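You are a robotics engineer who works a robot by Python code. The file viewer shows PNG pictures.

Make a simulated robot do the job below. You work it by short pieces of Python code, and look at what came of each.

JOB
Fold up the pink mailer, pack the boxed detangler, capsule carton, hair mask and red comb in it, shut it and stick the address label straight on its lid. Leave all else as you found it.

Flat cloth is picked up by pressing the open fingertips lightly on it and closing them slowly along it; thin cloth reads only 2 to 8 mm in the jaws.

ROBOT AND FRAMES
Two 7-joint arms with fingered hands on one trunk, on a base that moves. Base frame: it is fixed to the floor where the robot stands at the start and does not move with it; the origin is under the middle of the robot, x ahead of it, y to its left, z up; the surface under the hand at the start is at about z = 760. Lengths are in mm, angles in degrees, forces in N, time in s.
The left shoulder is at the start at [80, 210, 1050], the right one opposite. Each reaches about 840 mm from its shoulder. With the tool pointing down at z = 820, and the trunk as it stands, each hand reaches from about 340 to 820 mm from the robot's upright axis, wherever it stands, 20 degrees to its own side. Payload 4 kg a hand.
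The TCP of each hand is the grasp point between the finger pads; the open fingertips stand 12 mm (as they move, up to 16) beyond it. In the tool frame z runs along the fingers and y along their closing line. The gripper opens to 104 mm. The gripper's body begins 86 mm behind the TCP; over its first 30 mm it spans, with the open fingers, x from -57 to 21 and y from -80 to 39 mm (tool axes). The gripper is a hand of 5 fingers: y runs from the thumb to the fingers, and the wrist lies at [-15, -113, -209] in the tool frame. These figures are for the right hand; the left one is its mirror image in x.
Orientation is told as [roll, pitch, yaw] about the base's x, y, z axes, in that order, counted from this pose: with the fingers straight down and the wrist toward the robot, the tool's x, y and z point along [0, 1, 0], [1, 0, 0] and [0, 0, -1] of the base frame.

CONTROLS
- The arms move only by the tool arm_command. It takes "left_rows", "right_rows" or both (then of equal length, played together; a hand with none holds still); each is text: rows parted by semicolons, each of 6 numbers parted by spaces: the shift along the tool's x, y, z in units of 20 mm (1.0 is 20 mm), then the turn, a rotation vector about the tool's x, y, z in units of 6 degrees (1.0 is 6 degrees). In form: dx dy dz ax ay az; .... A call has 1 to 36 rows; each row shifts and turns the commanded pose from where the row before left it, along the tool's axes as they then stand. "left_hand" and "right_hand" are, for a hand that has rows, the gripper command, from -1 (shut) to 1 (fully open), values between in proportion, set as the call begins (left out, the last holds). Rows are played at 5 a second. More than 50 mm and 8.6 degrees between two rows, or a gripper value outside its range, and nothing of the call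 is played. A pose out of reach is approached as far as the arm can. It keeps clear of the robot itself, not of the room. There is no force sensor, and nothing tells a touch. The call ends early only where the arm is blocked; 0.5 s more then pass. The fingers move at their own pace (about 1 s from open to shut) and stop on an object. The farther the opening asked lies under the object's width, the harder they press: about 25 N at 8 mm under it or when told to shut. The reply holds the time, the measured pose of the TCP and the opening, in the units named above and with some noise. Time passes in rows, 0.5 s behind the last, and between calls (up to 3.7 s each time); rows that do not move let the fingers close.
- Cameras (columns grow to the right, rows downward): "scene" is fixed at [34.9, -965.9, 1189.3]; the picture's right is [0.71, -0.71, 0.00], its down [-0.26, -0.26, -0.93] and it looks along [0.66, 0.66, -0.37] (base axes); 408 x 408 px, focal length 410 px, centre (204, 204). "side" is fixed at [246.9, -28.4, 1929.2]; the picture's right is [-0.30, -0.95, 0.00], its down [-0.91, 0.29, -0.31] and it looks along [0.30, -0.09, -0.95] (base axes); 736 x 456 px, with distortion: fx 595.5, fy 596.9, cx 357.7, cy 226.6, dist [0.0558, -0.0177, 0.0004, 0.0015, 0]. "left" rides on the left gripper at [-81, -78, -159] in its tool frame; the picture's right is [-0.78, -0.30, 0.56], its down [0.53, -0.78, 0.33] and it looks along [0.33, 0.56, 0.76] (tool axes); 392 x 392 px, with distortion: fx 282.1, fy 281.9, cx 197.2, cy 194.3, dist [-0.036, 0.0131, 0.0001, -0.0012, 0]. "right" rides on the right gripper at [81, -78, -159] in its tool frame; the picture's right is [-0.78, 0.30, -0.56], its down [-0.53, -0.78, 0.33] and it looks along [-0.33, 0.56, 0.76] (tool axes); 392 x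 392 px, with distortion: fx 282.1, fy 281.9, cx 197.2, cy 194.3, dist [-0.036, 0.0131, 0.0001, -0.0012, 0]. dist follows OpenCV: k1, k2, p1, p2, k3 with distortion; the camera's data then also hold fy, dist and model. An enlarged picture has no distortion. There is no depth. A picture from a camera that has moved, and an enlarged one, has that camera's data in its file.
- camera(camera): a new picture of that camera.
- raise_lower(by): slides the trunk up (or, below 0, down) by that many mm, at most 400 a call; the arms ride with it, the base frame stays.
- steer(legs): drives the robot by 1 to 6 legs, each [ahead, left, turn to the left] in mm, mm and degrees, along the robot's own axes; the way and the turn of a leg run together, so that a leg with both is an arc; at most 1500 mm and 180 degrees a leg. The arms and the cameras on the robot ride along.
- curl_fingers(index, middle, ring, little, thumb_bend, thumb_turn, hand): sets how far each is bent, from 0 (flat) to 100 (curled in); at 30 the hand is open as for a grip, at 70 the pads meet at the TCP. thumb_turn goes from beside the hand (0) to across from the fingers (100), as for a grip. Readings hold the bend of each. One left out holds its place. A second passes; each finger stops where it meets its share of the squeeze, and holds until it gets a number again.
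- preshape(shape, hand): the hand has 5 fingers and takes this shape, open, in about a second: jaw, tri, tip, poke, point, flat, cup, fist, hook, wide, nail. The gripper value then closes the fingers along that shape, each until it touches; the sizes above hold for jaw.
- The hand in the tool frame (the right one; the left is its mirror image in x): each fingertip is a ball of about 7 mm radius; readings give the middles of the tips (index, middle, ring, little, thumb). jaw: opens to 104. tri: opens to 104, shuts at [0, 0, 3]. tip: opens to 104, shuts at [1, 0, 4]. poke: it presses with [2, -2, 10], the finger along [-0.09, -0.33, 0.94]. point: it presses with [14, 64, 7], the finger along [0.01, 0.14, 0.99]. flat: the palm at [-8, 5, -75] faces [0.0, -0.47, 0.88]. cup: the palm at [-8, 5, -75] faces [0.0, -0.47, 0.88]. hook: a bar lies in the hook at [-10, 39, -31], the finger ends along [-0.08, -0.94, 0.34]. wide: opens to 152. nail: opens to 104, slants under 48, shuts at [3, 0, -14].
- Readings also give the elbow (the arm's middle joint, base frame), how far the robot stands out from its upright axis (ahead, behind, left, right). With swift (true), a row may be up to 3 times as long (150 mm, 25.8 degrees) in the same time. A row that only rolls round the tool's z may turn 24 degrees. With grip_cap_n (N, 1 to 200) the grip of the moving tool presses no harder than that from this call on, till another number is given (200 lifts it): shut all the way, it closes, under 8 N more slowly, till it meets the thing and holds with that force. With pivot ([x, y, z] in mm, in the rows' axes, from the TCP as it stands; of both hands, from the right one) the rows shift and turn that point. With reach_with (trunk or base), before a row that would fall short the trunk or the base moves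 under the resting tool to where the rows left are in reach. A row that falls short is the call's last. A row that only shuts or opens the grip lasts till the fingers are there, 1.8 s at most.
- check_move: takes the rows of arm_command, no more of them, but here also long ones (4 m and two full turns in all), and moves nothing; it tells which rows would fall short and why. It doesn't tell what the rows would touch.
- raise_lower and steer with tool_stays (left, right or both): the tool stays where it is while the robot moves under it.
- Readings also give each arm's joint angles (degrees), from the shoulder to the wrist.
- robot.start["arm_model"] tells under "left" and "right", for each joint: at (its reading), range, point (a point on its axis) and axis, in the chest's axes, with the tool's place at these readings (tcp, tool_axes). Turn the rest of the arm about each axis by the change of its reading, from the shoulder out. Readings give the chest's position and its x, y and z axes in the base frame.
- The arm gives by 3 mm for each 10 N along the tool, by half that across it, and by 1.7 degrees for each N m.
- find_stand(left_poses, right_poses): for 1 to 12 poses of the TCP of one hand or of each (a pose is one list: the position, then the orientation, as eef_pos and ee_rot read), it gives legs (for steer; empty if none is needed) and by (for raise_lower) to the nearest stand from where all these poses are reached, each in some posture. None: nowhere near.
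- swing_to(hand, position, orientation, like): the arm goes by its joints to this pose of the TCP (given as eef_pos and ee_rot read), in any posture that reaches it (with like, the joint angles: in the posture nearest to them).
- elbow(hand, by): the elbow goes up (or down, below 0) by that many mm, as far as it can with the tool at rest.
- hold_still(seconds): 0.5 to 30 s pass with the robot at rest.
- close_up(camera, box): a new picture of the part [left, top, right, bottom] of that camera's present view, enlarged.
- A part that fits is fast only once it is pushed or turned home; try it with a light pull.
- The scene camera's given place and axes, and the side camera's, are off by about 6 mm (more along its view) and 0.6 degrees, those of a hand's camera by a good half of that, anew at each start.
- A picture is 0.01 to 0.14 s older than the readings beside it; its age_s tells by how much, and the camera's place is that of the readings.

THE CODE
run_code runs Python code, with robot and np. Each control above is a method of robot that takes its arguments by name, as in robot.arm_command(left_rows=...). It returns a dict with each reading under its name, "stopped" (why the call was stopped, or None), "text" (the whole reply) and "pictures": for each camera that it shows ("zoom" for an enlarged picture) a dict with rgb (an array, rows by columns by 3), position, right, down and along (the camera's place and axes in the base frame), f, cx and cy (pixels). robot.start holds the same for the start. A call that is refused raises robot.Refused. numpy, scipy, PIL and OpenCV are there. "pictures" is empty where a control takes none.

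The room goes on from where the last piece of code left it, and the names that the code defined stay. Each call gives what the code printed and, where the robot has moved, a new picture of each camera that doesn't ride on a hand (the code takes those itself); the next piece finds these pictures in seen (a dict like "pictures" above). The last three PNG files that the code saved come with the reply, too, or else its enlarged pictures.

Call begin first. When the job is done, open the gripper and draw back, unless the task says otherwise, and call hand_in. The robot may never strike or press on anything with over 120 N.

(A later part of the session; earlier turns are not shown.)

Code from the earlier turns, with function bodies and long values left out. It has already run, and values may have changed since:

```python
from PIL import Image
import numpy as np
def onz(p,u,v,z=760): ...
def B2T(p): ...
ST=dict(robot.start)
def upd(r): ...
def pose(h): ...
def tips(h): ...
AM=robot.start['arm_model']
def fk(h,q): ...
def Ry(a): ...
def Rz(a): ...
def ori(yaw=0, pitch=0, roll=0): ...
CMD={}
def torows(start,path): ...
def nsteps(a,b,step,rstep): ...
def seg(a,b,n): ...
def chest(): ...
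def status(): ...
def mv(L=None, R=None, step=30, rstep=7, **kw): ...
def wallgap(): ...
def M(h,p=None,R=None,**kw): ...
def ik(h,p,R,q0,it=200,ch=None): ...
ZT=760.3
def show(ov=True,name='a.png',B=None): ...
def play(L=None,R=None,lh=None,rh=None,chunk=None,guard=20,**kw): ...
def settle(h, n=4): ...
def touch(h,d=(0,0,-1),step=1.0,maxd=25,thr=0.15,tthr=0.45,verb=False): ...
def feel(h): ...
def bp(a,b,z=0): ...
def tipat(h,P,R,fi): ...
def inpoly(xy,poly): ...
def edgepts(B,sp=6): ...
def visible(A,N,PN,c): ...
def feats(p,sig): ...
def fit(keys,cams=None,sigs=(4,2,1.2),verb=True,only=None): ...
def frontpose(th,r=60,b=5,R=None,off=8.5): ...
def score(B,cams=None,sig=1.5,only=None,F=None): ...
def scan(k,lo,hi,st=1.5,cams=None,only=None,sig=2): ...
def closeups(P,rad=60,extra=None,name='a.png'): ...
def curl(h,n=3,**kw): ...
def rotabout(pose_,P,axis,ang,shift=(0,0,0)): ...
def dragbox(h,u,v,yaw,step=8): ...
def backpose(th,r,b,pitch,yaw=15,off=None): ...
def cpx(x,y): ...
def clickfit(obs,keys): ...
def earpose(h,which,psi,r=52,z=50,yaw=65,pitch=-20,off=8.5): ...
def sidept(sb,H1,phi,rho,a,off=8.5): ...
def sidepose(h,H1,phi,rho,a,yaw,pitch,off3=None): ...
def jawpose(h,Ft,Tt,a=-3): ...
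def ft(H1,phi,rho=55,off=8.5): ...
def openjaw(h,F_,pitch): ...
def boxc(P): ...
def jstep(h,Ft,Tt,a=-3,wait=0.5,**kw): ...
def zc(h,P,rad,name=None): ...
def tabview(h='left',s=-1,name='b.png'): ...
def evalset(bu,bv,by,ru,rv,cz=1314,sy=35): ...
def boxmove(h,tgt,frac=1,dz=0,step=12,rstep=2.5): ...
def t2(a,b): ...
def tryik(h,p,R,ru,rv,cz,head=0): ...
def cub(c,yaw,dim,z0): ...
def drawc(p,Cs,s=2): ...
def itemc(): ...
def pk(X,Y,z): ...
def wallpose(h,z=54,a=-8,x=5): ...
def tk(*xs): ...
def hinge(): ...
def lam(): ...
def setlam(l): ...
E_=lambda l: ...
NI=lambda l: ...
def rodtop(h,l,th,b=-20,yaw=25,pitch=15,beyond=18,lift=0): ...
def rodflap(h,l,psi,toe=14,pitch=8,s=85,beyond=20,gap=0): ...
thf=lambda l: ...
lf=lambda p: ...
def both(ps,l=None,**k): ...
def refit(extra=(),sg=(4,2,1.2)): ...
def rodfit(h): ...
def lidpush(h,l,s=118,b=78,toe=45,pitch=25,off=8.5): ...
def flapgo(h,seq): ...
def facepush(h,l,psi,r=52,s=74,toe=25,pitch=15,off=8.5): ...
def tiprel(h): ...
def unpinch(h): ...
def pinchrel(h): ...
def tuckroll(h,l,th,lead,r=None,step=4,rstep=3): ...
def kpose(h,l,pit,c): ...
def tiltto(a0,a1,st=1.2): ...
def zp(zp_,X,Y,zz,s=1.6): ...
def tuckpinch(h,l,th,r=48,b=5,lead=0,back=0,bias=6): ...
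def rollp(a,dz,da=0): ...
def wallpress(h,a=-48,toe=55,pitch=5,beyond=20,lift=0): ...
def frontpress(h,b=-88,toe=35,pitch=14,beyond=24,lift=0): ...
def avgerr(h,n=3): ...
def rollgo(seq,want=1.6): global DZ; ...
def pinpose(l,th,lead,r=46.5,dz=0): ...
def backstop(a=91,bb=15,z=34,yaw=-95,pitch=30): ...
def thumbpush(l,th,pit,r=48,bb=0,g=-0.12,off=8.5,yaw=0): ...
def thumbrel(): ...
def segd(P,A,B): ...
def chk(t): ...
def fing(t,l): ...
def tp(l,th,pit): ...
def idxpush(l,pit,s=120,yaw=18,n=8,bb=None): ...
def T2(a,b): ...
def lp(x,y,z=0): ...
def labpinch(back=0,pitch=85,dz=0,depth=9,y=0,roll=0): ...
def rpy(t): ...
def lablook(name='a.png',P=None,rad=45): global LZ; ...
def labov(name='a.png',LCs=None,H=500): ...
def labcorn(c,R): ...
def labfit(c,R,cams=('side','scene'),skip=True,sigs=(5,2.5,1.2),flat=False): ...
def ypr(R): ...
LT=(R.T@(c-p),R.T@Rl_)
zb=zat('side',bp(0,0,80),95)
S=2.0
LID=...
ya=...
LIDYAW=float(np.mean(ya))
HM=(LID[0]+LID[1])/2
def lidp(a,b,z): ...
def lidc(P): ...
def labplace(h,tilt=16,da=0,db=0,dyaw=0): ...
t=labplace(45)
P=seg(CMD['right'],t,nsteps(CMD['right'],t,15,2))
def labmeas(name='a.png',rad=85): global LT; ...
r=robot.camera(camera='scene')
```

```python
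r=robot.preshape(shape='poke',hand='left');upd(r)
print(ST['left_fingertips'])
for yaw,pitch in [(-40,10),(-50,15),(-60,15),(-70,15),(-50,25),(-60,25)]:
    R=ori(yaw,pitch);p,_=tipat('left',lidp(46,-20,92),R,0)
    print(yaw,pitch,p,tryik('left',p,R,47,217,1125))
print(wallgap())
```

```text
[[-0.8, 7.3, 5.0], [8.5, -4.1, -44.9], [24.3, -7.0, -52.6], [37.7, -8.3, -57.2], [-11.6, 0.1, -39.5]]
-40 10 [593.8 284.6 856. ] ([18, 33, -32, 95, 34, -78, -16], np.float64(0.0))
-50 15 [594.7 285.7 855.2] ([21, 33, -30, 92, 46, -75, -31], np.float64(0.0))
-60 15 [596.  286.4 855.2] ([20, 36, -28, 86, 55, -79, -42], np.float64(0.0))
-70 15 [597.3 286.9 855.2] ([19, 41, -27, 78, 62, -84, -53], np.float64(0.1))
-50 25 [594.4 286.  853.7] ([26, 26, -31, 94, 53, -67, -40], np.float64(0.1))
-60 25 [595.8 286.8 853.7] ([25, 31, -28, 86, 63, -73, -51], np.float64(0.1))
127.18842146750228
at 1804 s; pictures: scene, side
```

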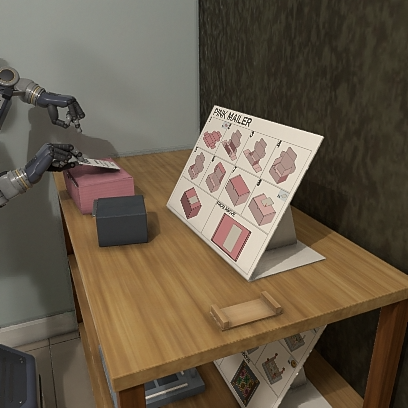

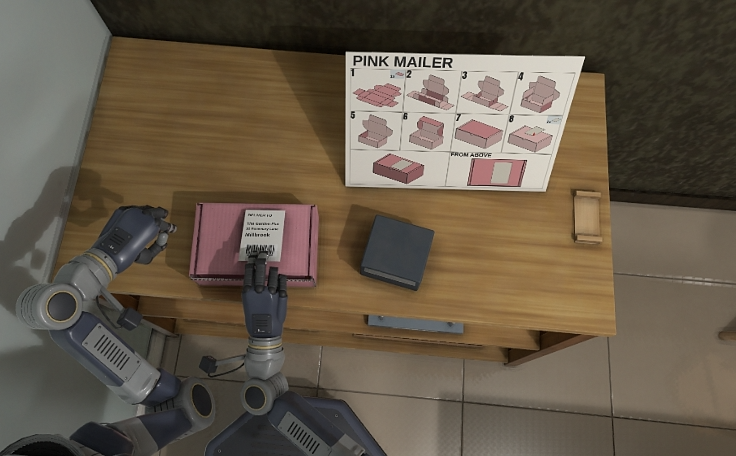

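```python
RL=ori(-55,15)
p,_=tipat('left',lidp(46,-20,150),RL,0)
M('left',p,RL,step=20,rstep=5)
M('right',*labplace(4),step=3)
status();print(wallgap())
c,Rl=labmeas('a.png')
```

```text
left p [594.7 285.5 910.7] err [-0.6 -0.6 -2.5] 0.4 elb [297.4 344.8 888. ] q [ -22   42   32   93   25 -102  -52] gap 0.1
right p [508.1 271.5 874.3] err [0.6 0.4 0.9] 0.2 elb [114.2 -15.9 823.4] q [-42  -1 -15  85  59  59 -67] gap 0.0
219.62405686859643
score 89 ypr rel [0.01, 16.07, 0.47] corners [[ 56.8  18.3  84.5]
 [ 56.6 -57.7  83.9]
 [-53.1 -57.7 115.5]
 [-52.9  18.3 116.2]]
at 1808 s; pictures: scene, side, a.png
```

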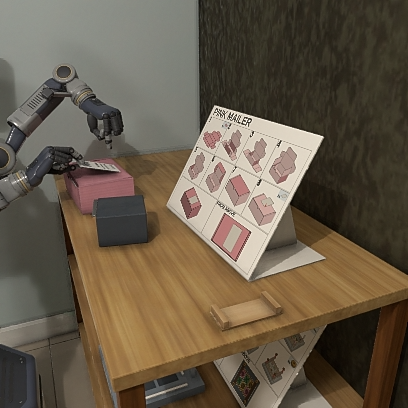

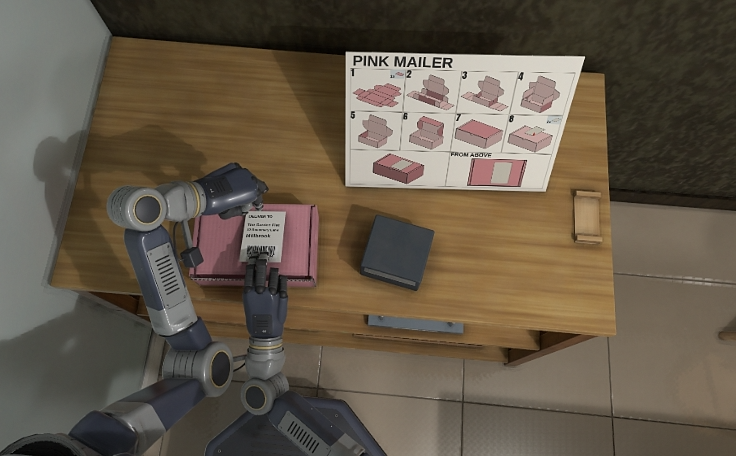

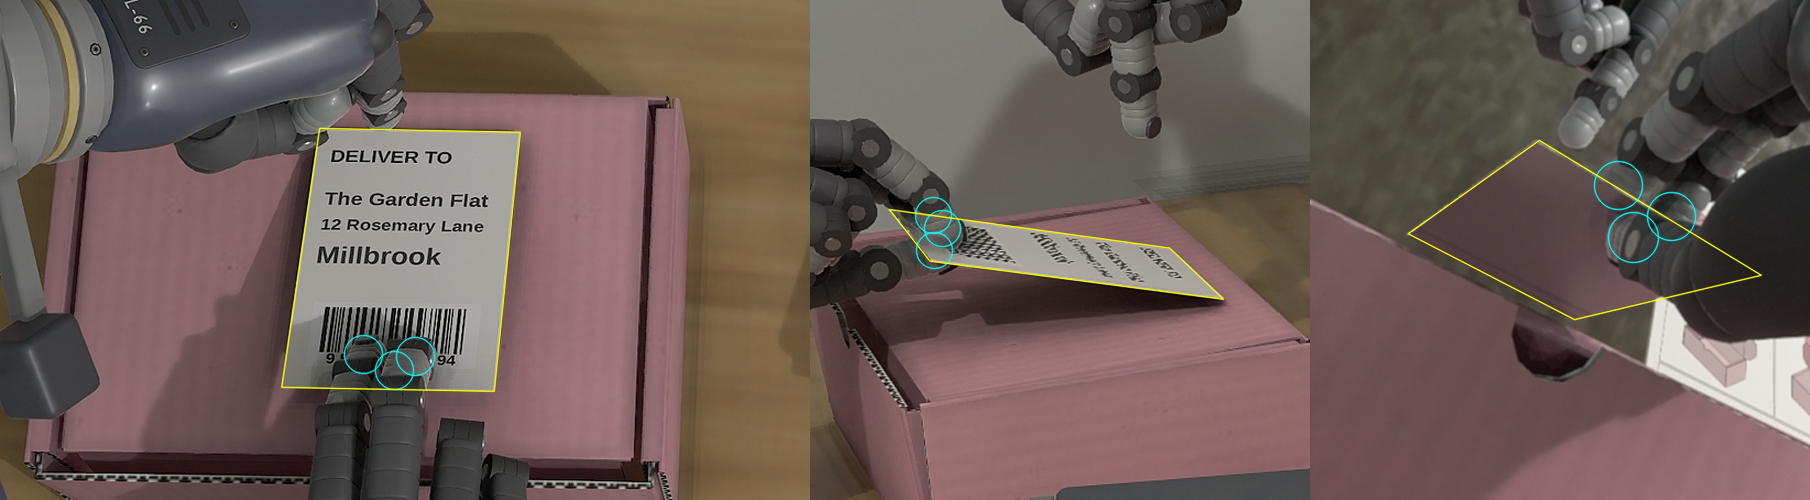

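```python
r=robot.elbow(hand='left',by=50);upd(r);print(r['stopped'])
status();print(wallgap())
```

```text
None
left p [594.5 285.5 910.5] err [-0.9 -0.6 -2.7] 0.3 elb [306.  268.  938.8] q [ -37   53   58   93    6 -106  -68] gap 0.1
right p [508.  271.2 874.4] err [0.5 0.2 1. ] 0.2 elb [114.2 -15.9 823.4] q [-42  -1 -15  85  59  59 -67] gap 0.0
219.0307829110908
at 1809 s; pictures: scene, side
```

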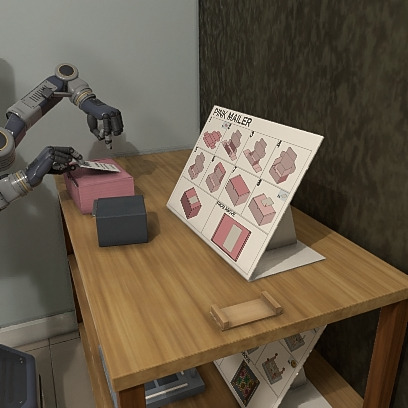

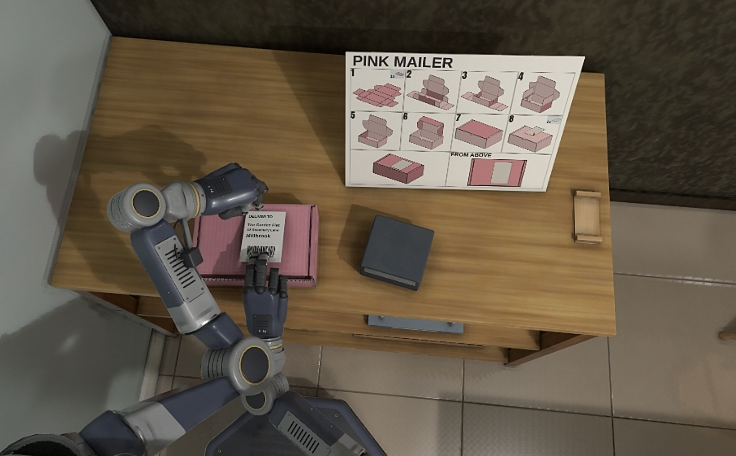

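```python
c_,Rc=chest();print(c_,AM['left']['range'])
def W_(h,q):
    pp,RR,P,A=fk(h,q);return c_+Rc@pp,Rc@RR,c_+P@Rc.T
qn=np.array(ST['left_joint angles'])
pH,_=tipat('left',lidp(46,-20,190),RL,0);pL,_=tipat('left',lidp(46,-20,90),RL,0)
for q0 in ([-22,42,32,93,25,-102,-52],[0,35,0,92,40,-90,-40],[21,33,-30,92,46,-75,-31],[30,35,-45,92,50,-65,-25]):
    for p in (pH,pL):
        q,e=ik('left',p,RL,q0);print(np.round(q),round(e,1),'elbow',W_('left',q)[2][3],'wrist',W_('left',q)[2][5])
pr,Rr=pose('right');print('rcam',pr+Rr@[81,-78,-159])
print(robot.check_move(left_rows='0 0 -2 0 0 0')['text'][:600])
```

```text
[  52.6  213.5 1123.6] [[-107.0, 107.0], [-66.0, 124.0], [-147.0, 147.0], [2.0, 147.0], [-164.0, 164.0], [-115.0, 115.0], [-172.0, 172.0]]
[ -21.   49.   30.   92.   22. -106.  -49.] 0.0 elbow [326.6 339.1 911.8] wrist [ 519.3  425.5 1125.9]
[-23.  35.  34.  89.  27. -93. -56.] 0.1 elbow [273.6 350.9 869.3] wrist [ 519.2  425.5 1025.9]
[  0.  44.  -0.  92.  41. -98. -35.] 0.0 elbow [326.7 425.3 894.9] wrist [ 519.2  425.5 1125.9]
[  0.  31.  -0.  89.  40. -85. -45.] 0.0 elbow [270.5 425.5 856.9] wrist [ 519.3  425.5 1025.9]
[ 19.  48. -27.  92.  55. -87. -25.] 0.0 elbow [326.6 502.1 908. ] wrist [ 519.3  425.5 1125.8]
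[ 21.  35. -30.  89.  51. -77. -37.] 0.0 elbow [272.9 491.  866.3] wrist [ 519.3  425.5 1025.8]
[ 28.  52. -40.  92.  62. -81. -21.] 0.0 elbow [326.5 542.4 926.8] wrist [ 519.2  425.5 1125.8]
[ 31.  39. -45.  89.  57. -71. -32.] 0.0 elbow [276.7 529.1 881.4] wrist [ 519.3  425.6 1025.8]
rcam [328.5 338.  838.9]
every row is in reach
left fingertips at the last pose, as now bent (base frame): [[655.0, 42.0, 948.0], [663.0, 62.0, 995.0], [677.0, 70.0, 1002.0], [689.0, 76.0, 1009.0], [649.0, 57.0, 990.0]]
at 1809 s; pictures: scene, side
```

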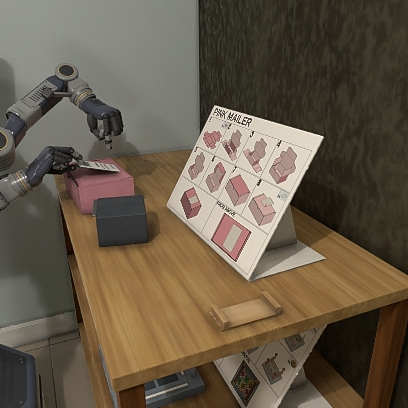

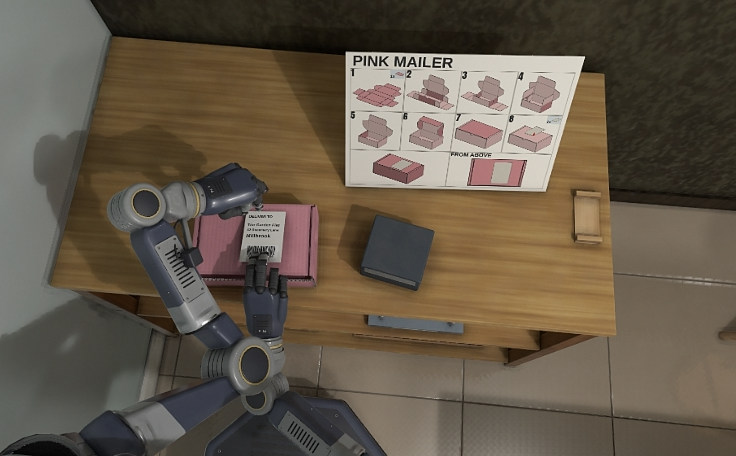

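```python
M('right',*labplace(14),step=5)
pH,_=tipat('left',lidp(46,-10,200),RL,0)
M('left',pH,RL,step=15)
r=robot.elbow(hand='left',by=-60);upd(r)
status()
qn=np.array(ST['left_joint angles']);qt,e=ik('left',pH,RL,[28,52,-40,92,62,-81,-21]);print(qt,e)
for f in np.linspace(0,1,6):
    p,R,P=W_('left',qn+(qt-qn)*f);print(p,P[3],P[5])
```

```text
left p [600.2 293.  961.8] err [ 0.2  0.3 -1.3] 0.4 elb [333.5 363.8 910.5] q [ -14   48   22   92   28 -107  -45] gap 0.1
right p [508.3 272.2 883.3] err [ 0.9  1.2 -0.1] 0.1 elb [114.2 -15.9 823.4] q [-42  -1 -15  87  60  58 -69] gap 0.0
[ 28.5  53.3 -39.2  92.2  63.1 -82.2 -21.2] 0.23341208110349101
[599.8 293.8 962.6] [334.2 365.2 910. ] [ 519.3  436.3 1136.1]
[613.5 294.7 988.6] [344.2 399.9 912.7] [ 517.9  435.6 1155.6]
[ 619.1  293.  1002.3] [348.9 436.4 916.2] [ 516.7  433.4 1165.7]
[ 618.2  290.5 1002.3] [347.8 473.6 920.5] [ 516.4  431.2 1165.9]
[611.6 289.5 988.7] [341.  510.7 925.5] [ 517.1  430.9 1155.9]
[599.7 291.8 963.3] [328.5 546.5 931.3] [ 518.   434.3 1136.2]
at 1812 s; pictures: scene, side
```

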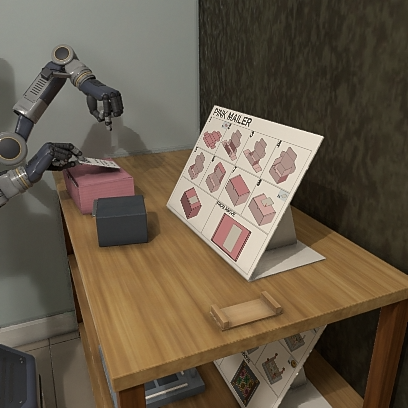

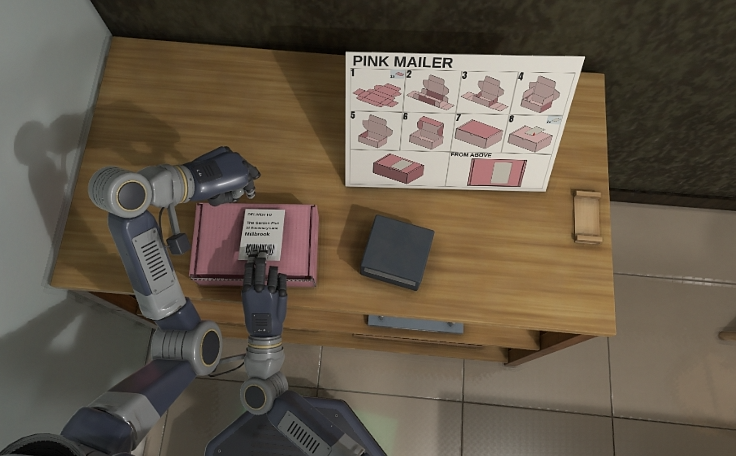

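```python
try:
    r=robot.swing_to(hand='left',position=list(map(float,ST['left_eef_pos'])),orientation=list(map(float,ST['left_ee_rot'])),like=[float(x) for x in qt]);upd(r);print(r['stopped'])
except Exception as e: print('refused',e,[k for k in ST])
status();print(wallgap())
```

```text
None
left p [600.5 293.  962.5] err [ 0.5  0.3 -0.6] 0.3 elb [324.2 600.3 978.9] q [ 39  63 -57  92  75 -71 -17] gap 0.1
right p [508.2 272.5 883.5] err [0.8 1.4 0.1] 0.1 elb [116.4 -15.3 822.8] q [-42  -1 -15  87  60  58 -69] gap 0.0
47.409864892594896
at 1815 s; pictures: scene, side
```

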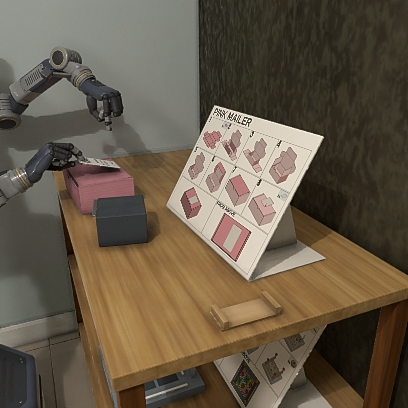

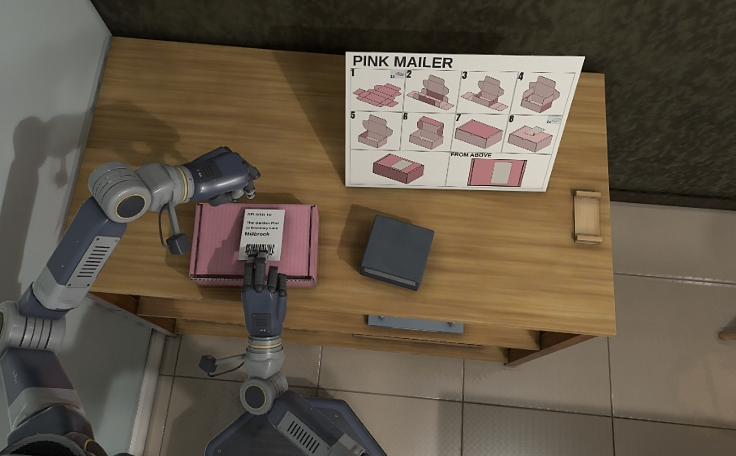

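```python
r=robot.elbow(hand='left',by=-40);upd(r);print(wallgap())
p,_=tipat('left',lidp(46,-20,160),RL,0);M('left',p,RL,step=15);print(wallgap(),B2T(ST['left_elbow']))
p,_=tipat('left',lidp(46,-20,125),RL,0);M('left',p,RL,step=15);print(wallgap(),B2T(ST['left_elbow']))
M('right',*labplace(4),step=4)
status()
c,Rl=labmeas('a.png')
```

```text
85.91122324489595
95.16674315775037 [309.2 552.5 919.5]
101.39837661893648 [293.5 545.4 902.5]
left p [602.  284.4 887.4] err [ 1.   1.6 -0.7] 0.3 elb [293.5 545.4 902.5] q [ 33  45 -48  91  61 -73 -27] gap 0.1
right p [506.9 271.  871.8] err [-0.6 -0.1 -1.6] 0.1 elb [114.8 -17.  821.4] q [-42  -1 -15  85  59  59 -67] gap 0.0
score 81 ypr rel [1.42, 16.24, -1.32] corners [[ 55.4  21.   82.6]
 [ 57.8 -55.   84.3]
 [-51.8 -57.7 116.2]
 [-54.2  18.3 114.5]]
at 1819 s; pictures: scene, side, a.png
```

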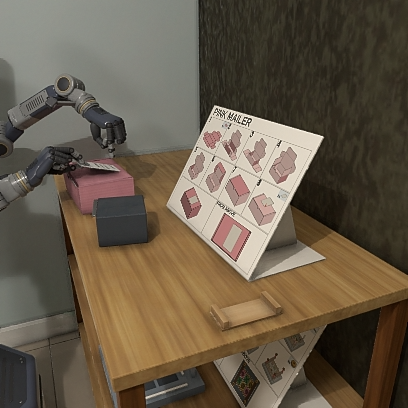

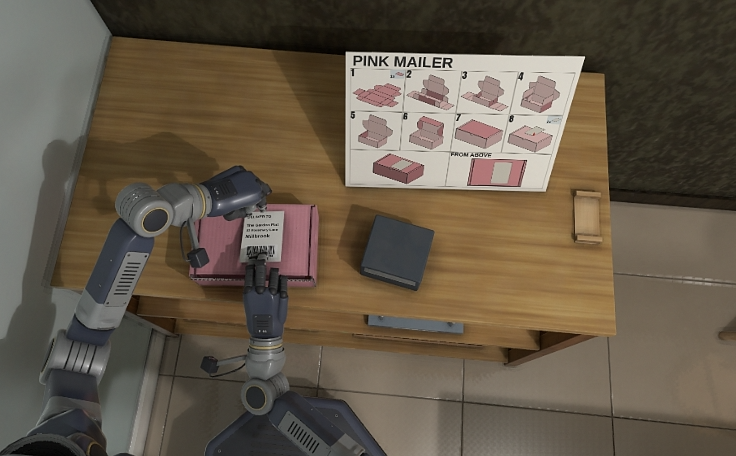

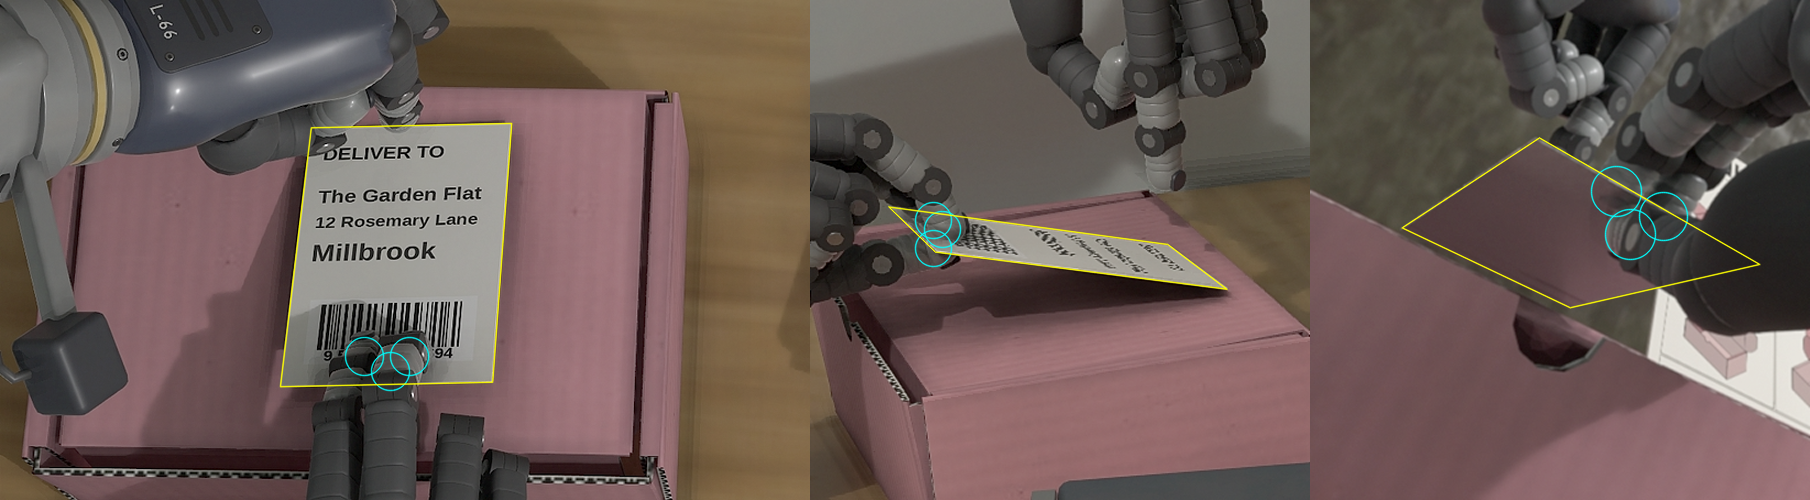

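```python
print(ST['right_fingertips'],LT)
c,Rl=labmeas('a.png')
p,R=pose('right');LT=(R.T@(c-p),R.T@Rl);print(LT)
M('right',*labplace(5),step=3,rstep=2)
c,Rl=labmeas('a.png');print(ST['right_fingertips'],feel('right'))
```

```text
[[8.4, 4.2, 2.9], [-7.9, 5.2, 2.9], [-25.3, -4.1, -65.2], [-36.9, -5.0, -69.7], [0.1, -4.9, 2.4]] (array([-0.5, -0.2, 50.9]), array([[-0.,  1.,  0.],
       [-0., -0.,  1.],
       [ 1.,  0.,  0.]]))
score 81 ypr rel [1.4, 16.24, -1.33] corners [[ 55.4  21.   82.6]
 [ 57.8 -55.   84.3]
 [-51.8 -57.7 116.2]
 [-54.2  18.3 114.5]]
(array([ 1.3,  0.2, 50.2]), array([[ 0.,  1.,  0.],
       [-0., -0.,  1.],
       [ 1., -0.,  0.]]))
score 84 ypr rel [-0.2, 16.09, 0.01] corners [[ 57.6  17.7  83.7]
 [ 57.3 -58.3  83.7]
 [-52.4 -57.9 115.3]
 [-52.2  18.1 115.3]]
[[8.4, 4.2, 2.9], [-7.9, 5.2, 2.9], [-25.3, -4.1, -65.2], [-36.9, -5.0, -69.7], [0.1, -4.9, 2.4]] right dp [ 0.3 -0.5 -1. ] drot [0.05, 0.27, -0.19]
at 1820 s; pictures: scene, side, a.png
```

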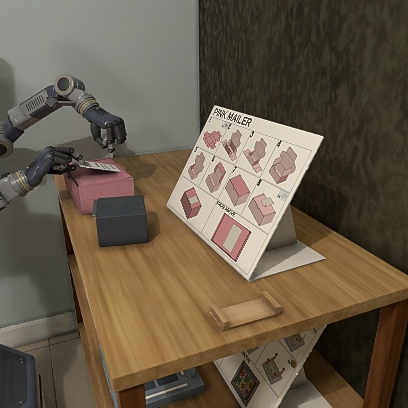

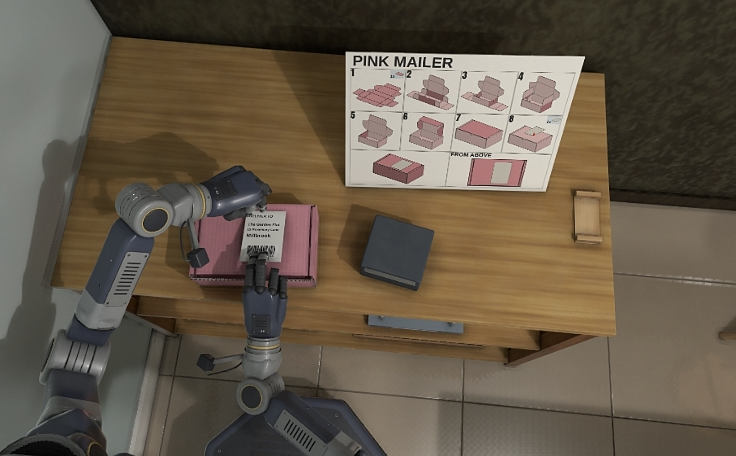

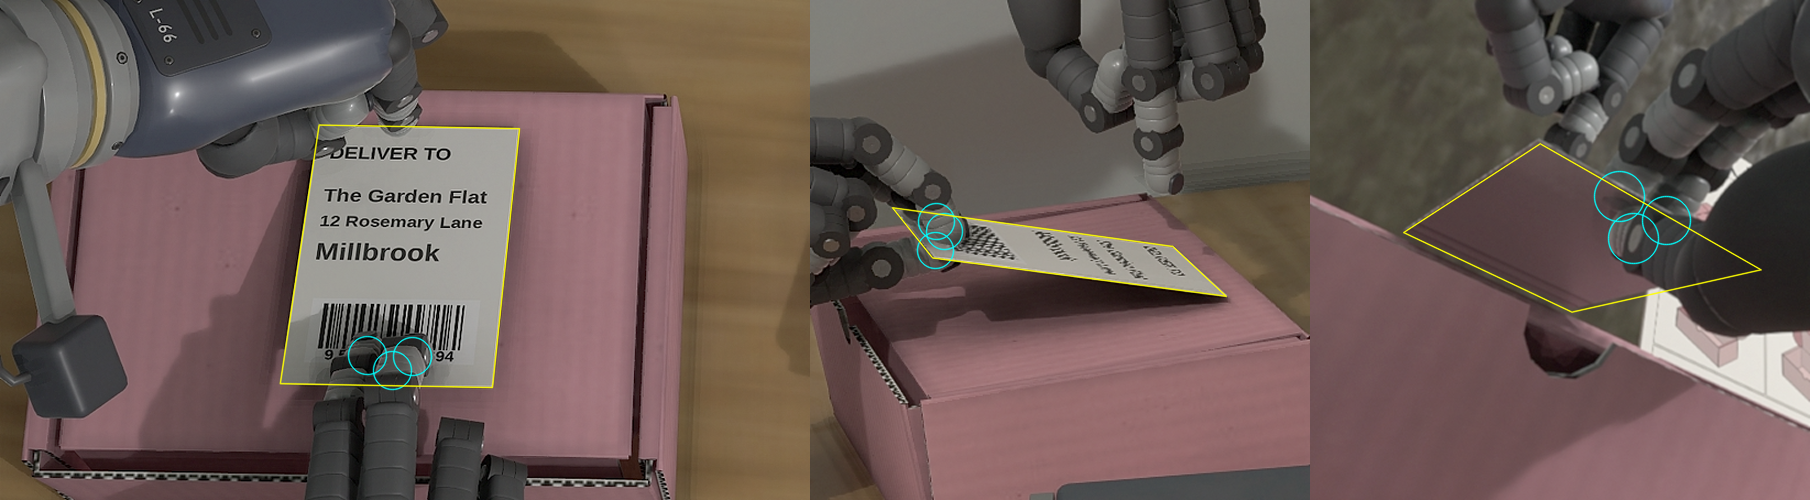

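```python
M('right',*labplace(1.5),step=1.5)
c,Rl=labmeas('a.png');print(ST['right_fingertips'],feel('right'))
print('left tip',lidc(tips('left')[0]))
```

```text
score 83 ypr rel [-0.11, 15.87, 0.03] corners [[ 57.1  18.2  80.9]
 [ 57.  -57.8  80.9]
 [-52.9 -57.6 112.1]
 [-52.7  18.4 112.2]]
[[8.4, 4.2, 2.9], [-7.9, 5.2, 2.9], [-25.3, -4.1, -65.2], [-36.9, -5.0, -69.7], [0.1, -4.9, 2.4]] right dp [0.  0.5 0.2] drot [0.01, 0.17, -0.19]
left tip [ 47.1 -18.4 124.3]
at 1821 s; pictures: scene, side, a.png
```

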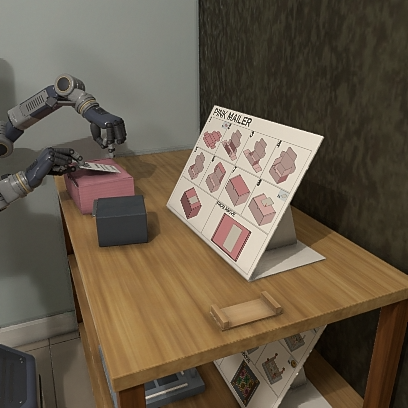

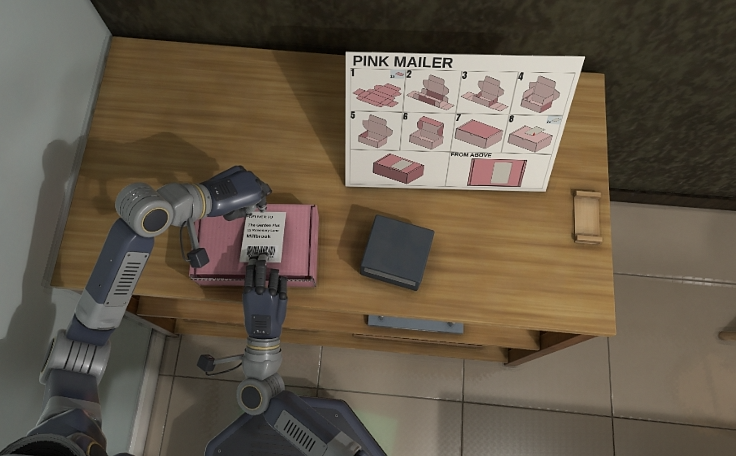

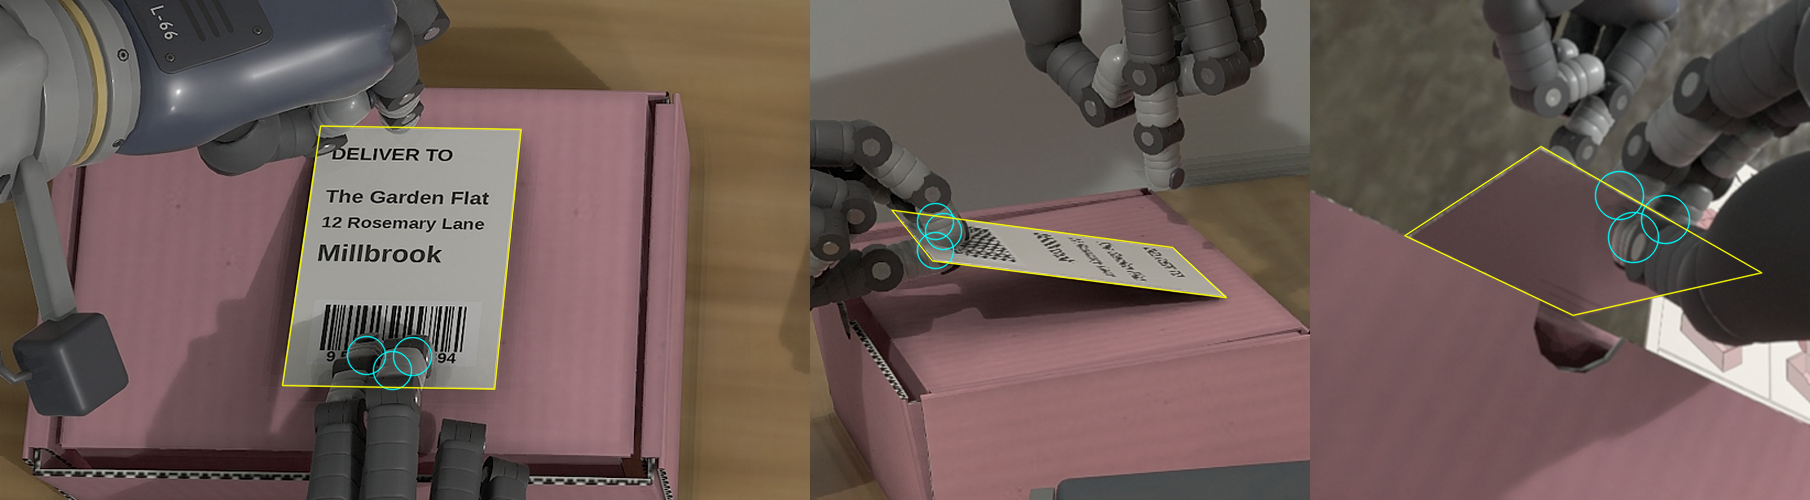

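```python
p,_=tipat('left',lidp(50.5,-20.5,97),RL,0);M('left',p,RL,step=10)
settle('left') if 0 else None
print('left tip',lidc(tips('left')[0]),feel('left'))
touch('left',step=0.8,maxd=10,verb=True)
print('left tip',lidc(tips('left')[0]),feel('left'),ST['left_fingertips'][0])
c,Rl=labmeas('a.png');print(ST['right_fingertips'],feel('right'))
```

```text
left tip [ 49.9 -19.6  94.4] left dp [-0.6  0.9 -2.6] drot [0.16, 0.11, -0.2]
0.8 ang 0.00 dt 0.0 [-0.7  0.7 -1.7]
1.6 ang 0.00 dt 0.0 [-0.   0.7 -1.3]
2.4 ang 0.00 dt 0.0 [ 1.4 -0.1 -1. ]
3.2 ang 0.00 dt 0.0 [-0.3  1.4 -1.8]
4.0 ang 0.00 dt 0.0 [-0.9  0.5 -0.9]
4.8 ang 0.00 dt 0.0 [ 1.4  1.1 -1.3]
5.6 ang 0.00 dt 0.0 [-0.6  0.2 -1.2]
6.4 ang 0.00 dt 0.8 [-0.  -0.4 -2.1]
touch after 6.4 cmd [605.5 282.7 853.7] ang 0.00 dt 0.8
left tip [ 50.7 -19.7  88.5] left dp [-0.  -0.4 -2.1] drot [0.16, 0.11, -0.2] [-2.7, 0.8, 3.1]
score 74 ypr rel [-3.09, 16.1, 0.43] corners [[ 58.8  12.6  80.9]
 [ 54.6 -63.2  80.4]
 [-55.  -57.3 112.1]
 [-50.7  18.5 112.6]]
[[7.4, 4.9, 4.5], [-8.3, 6.4, 3.8], [-25.3, -4.1, -65.2], [-36.9, -5.0, -69.7], [0.1, -4.9, 2.4]] right dp [-0.1  0.4  0.3] drot [0.0, 0.07, 0.01]
at 1826 s; pictures: scene, side, a.png
```

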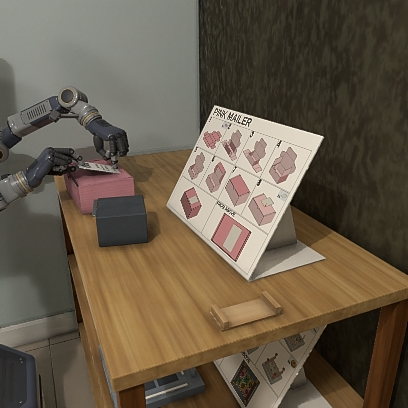

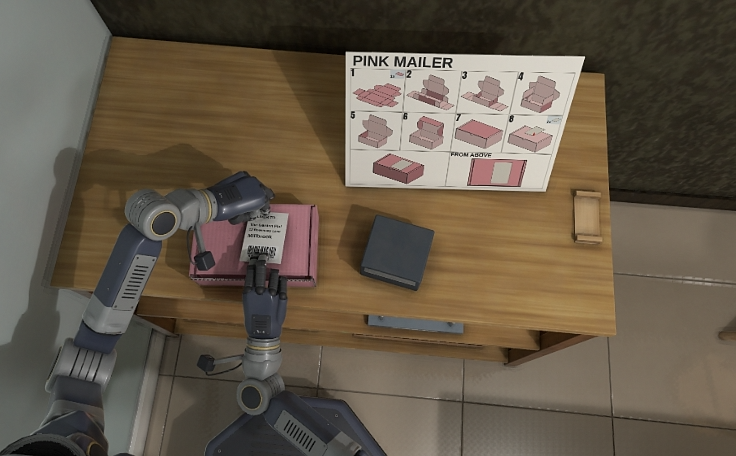

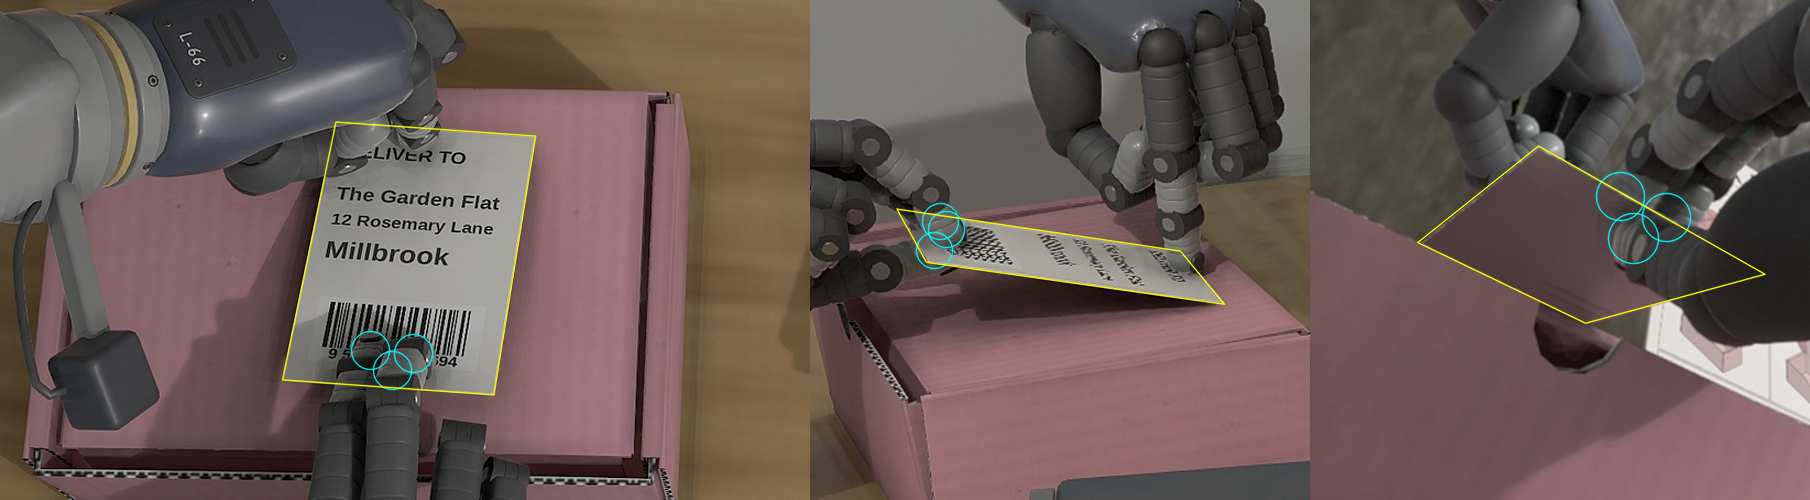

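```python
M('left',CMD['left'][0]+[0,0,6],step=3)
M('right',CMD['right'][0]+[0,0,1.5],step=3)
c,Rl=labmeas('a.png');print(ST['right_fingertips'],feel('right'))
p,R=pose('right');LT=(R.T@(c-p),R.T@Rl)
M('right',*labplace(2,da=-0.3),step=2,rstep=1.5)
c,Rl=labmeas('a.png');print(ST['right_fingertips'],feel('right'))
```

```text
score 79 ypr rel [-2.9, 15.69, 1.24] corners [[ 59.5  12.5  84. ]
 [ 55.2 -63.3  82.5]
 [-54.6 -57.8 113.3]
 [-50.3  18.1 114.9]]
[[7.4, 4.9, 4.5], [-8.3, 6.4, 3.8], [-25.3, -4.1, -65.2], [-36.9, -5.0, -69.7], [0.1, -4.9, 2.4]] right dp [-0.2  0.6 -0. ] drot [0.09, 0.16, 0.0]
score 73 ypr rel [0.1, 15.92, -0.08] corners [[ 57.2  18.9  83.1]
 [ 57.4 -57.1  83.2]
 [-52.4 -57.3 114.6]
 [-52.6  18.7 114.4]]
[[7.4, 4.9, 4.5], [-8.3, 6.4, 3.8], [-25.3, -4.1, -65.2], [-36.9, -5.0, -69.7], [0.1, -4.9, 2.4]] right dp [ 0.8 -0.5  0.2] drot [-0.07, -0.1, 0.12]
at 1828 s; pictures: scene, side, a.png
```

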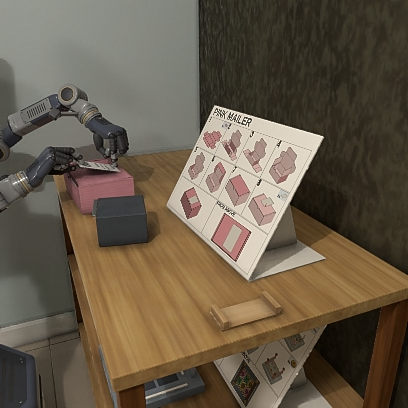

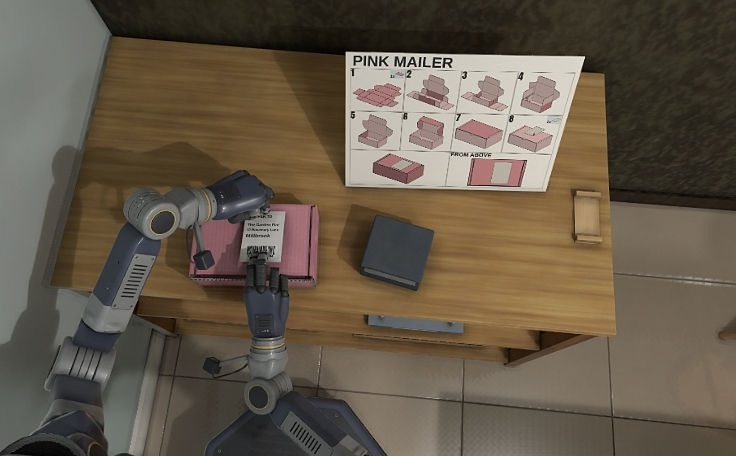

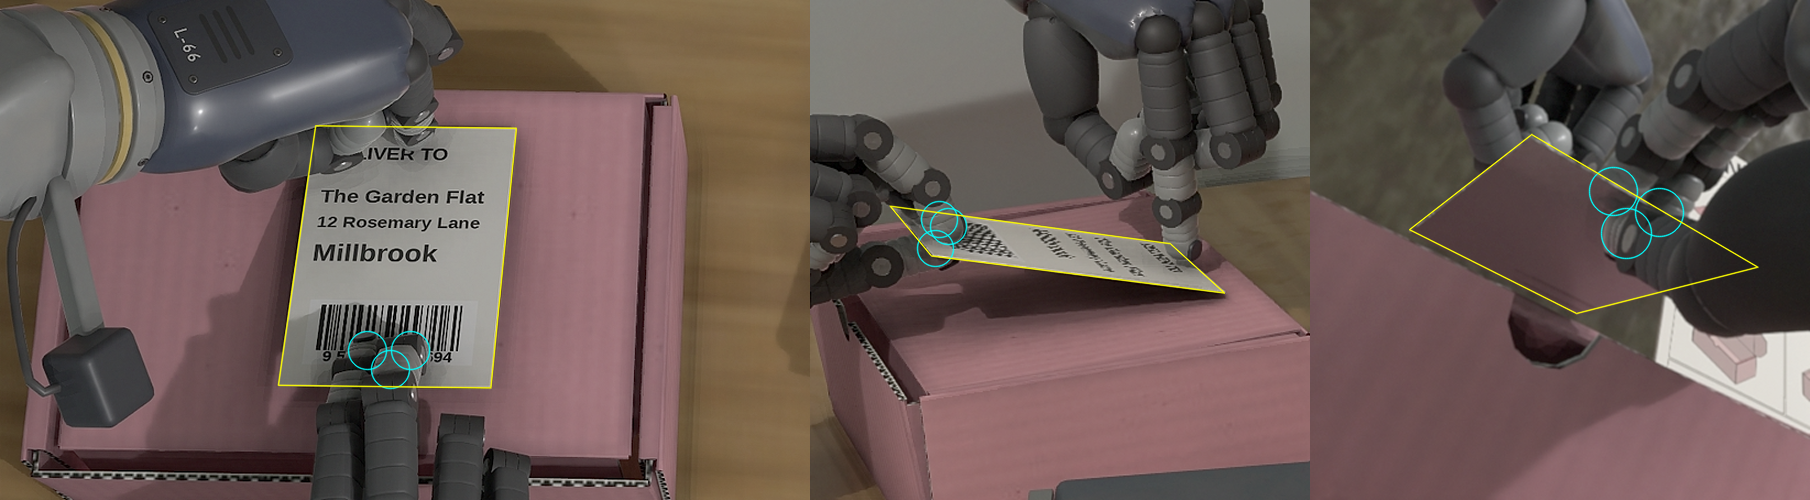

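```python
pl=CMD['left'][0]+Rz(LIDYAW)@[-2,0,0]
mv(L=(pl+[0,0,-2],None),R=(CMD['right'][0]+[0,0,-2.3],None),step=2)
M('left',pl+[0,0,-5.5],step=2)
print('left tip',lidc(tips('left')[0]),feel('left'),ST['left_fingertips'][0])
c,Rl=labmeas('a.png');print(ST['right_fingertips'],feel('right'))
```

```text
left tip [ 47.3 -18.5  90. ] left dp [-1.5  0.7 -1.1] drot [0.16, 0.11, -0.2] [-2.7, 0.8, 3.1]
score 71 ypr rel [0.7, 15.7, 0.27] corners [[ 56.9  19.5  80.9]
 [ 57.8 -56.5  80.5]
 [-52.2 -57.8 111.4]
 [-53.   18.2 111.8]]
[[7.4, 4.9, 4.5], [-9.8, 6.0, 2.6], [-25.3, -4.1, -65.2], [-36.9, -5.0, -69.7], [-1.3, -4.8, 3.3]] right dp [-0.5 -0.4  0. ] drot [-0.07, -0.1, 0.12]
at 1830 s; pictures: scene, side, a.png
```

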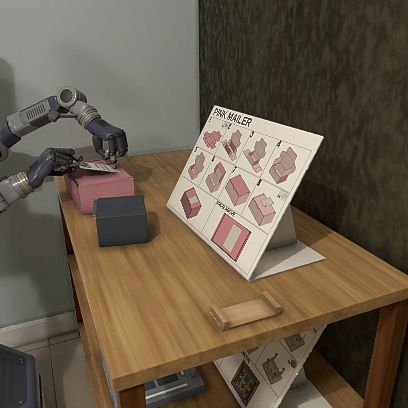

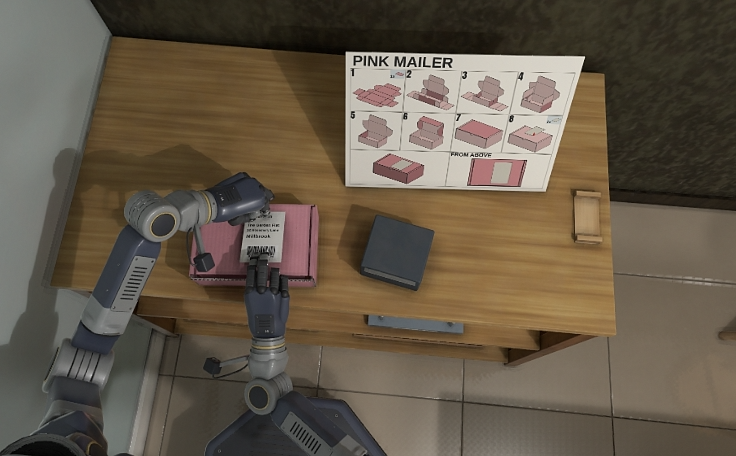

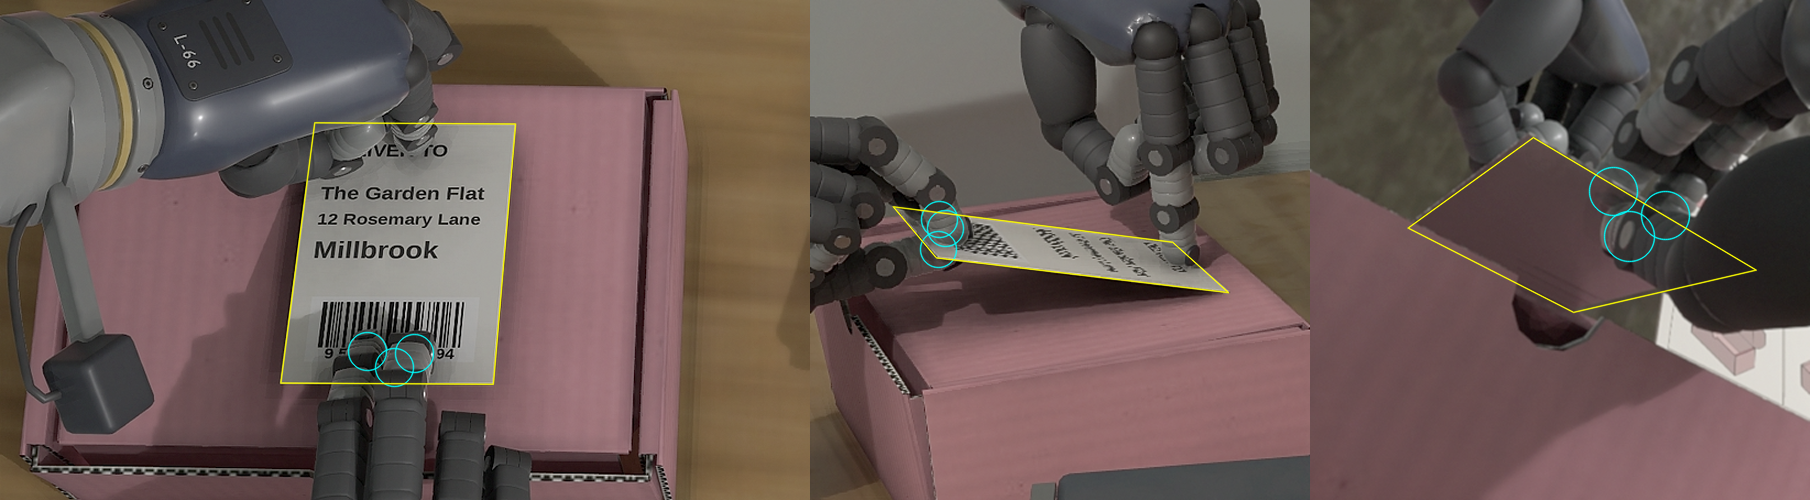

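```python
print({k:v for k,v in ST.items() if 'bend' in k or 'curl' in k})
M('right',CMD['right'][0]+Rz(LIDYAW)@[0,1.2,0],step=2)
M('left',CMD['left'][0]+[0,0,-0.7],step=2)
r=robot.curl_fingers(hand='right',index=58,middle=58);upd(r)
print({k:v for k,v in ST.items() if 'bend' in k or 'curl' in k})
print('left tip',lidc(tips('left')[0]),feel('left'),ST['left_fingertips'][0])
c,Rl=labmeas('a.png');print(ST['right_fingertips'],feel('right'))
```

```text
{'left_bend': [71.0, 93.0, 95.0, 96.0, 100.0, 100.0], 'right_bend': [70.0, 71.0, 100.0, 100.0, 70.0, 100.0]}
{'left_bend': [71.0, 93.0, 95.0, 96.0, 100.0, 100.0], 'right_bend': [63.0, 62.0, 100.0, 100.0, 71.0, 100.0]}
left tip [ 47.7 -18.8  89.9] left dp [-1.1  0.5 -0.5] drot [0.16, 0.11, -0.2] [-2.7, 0.8, 3.1]
score 65 ypr rel [-0.1, 16.48, 0.3] corners [[ 57.5  19.6  80.9]
 [ 57.3 -56.4  80.5]
 [-52.2 -56.2 112.9]
 [-52.   19.8 113.3]]
[[9.1, 15.4, 2.2], [-9.1, 19.8, 2.9], [-25.3, -4.1, -65.2], [-36.7, -5.8, -69.2], [-1.3, -4.8, 3.3]] right dp [ 0.3  0.4 -0.1] drot [-0.07, -0.2, -0.08]
at 1832 s; pictures: scene, side, a.png
```

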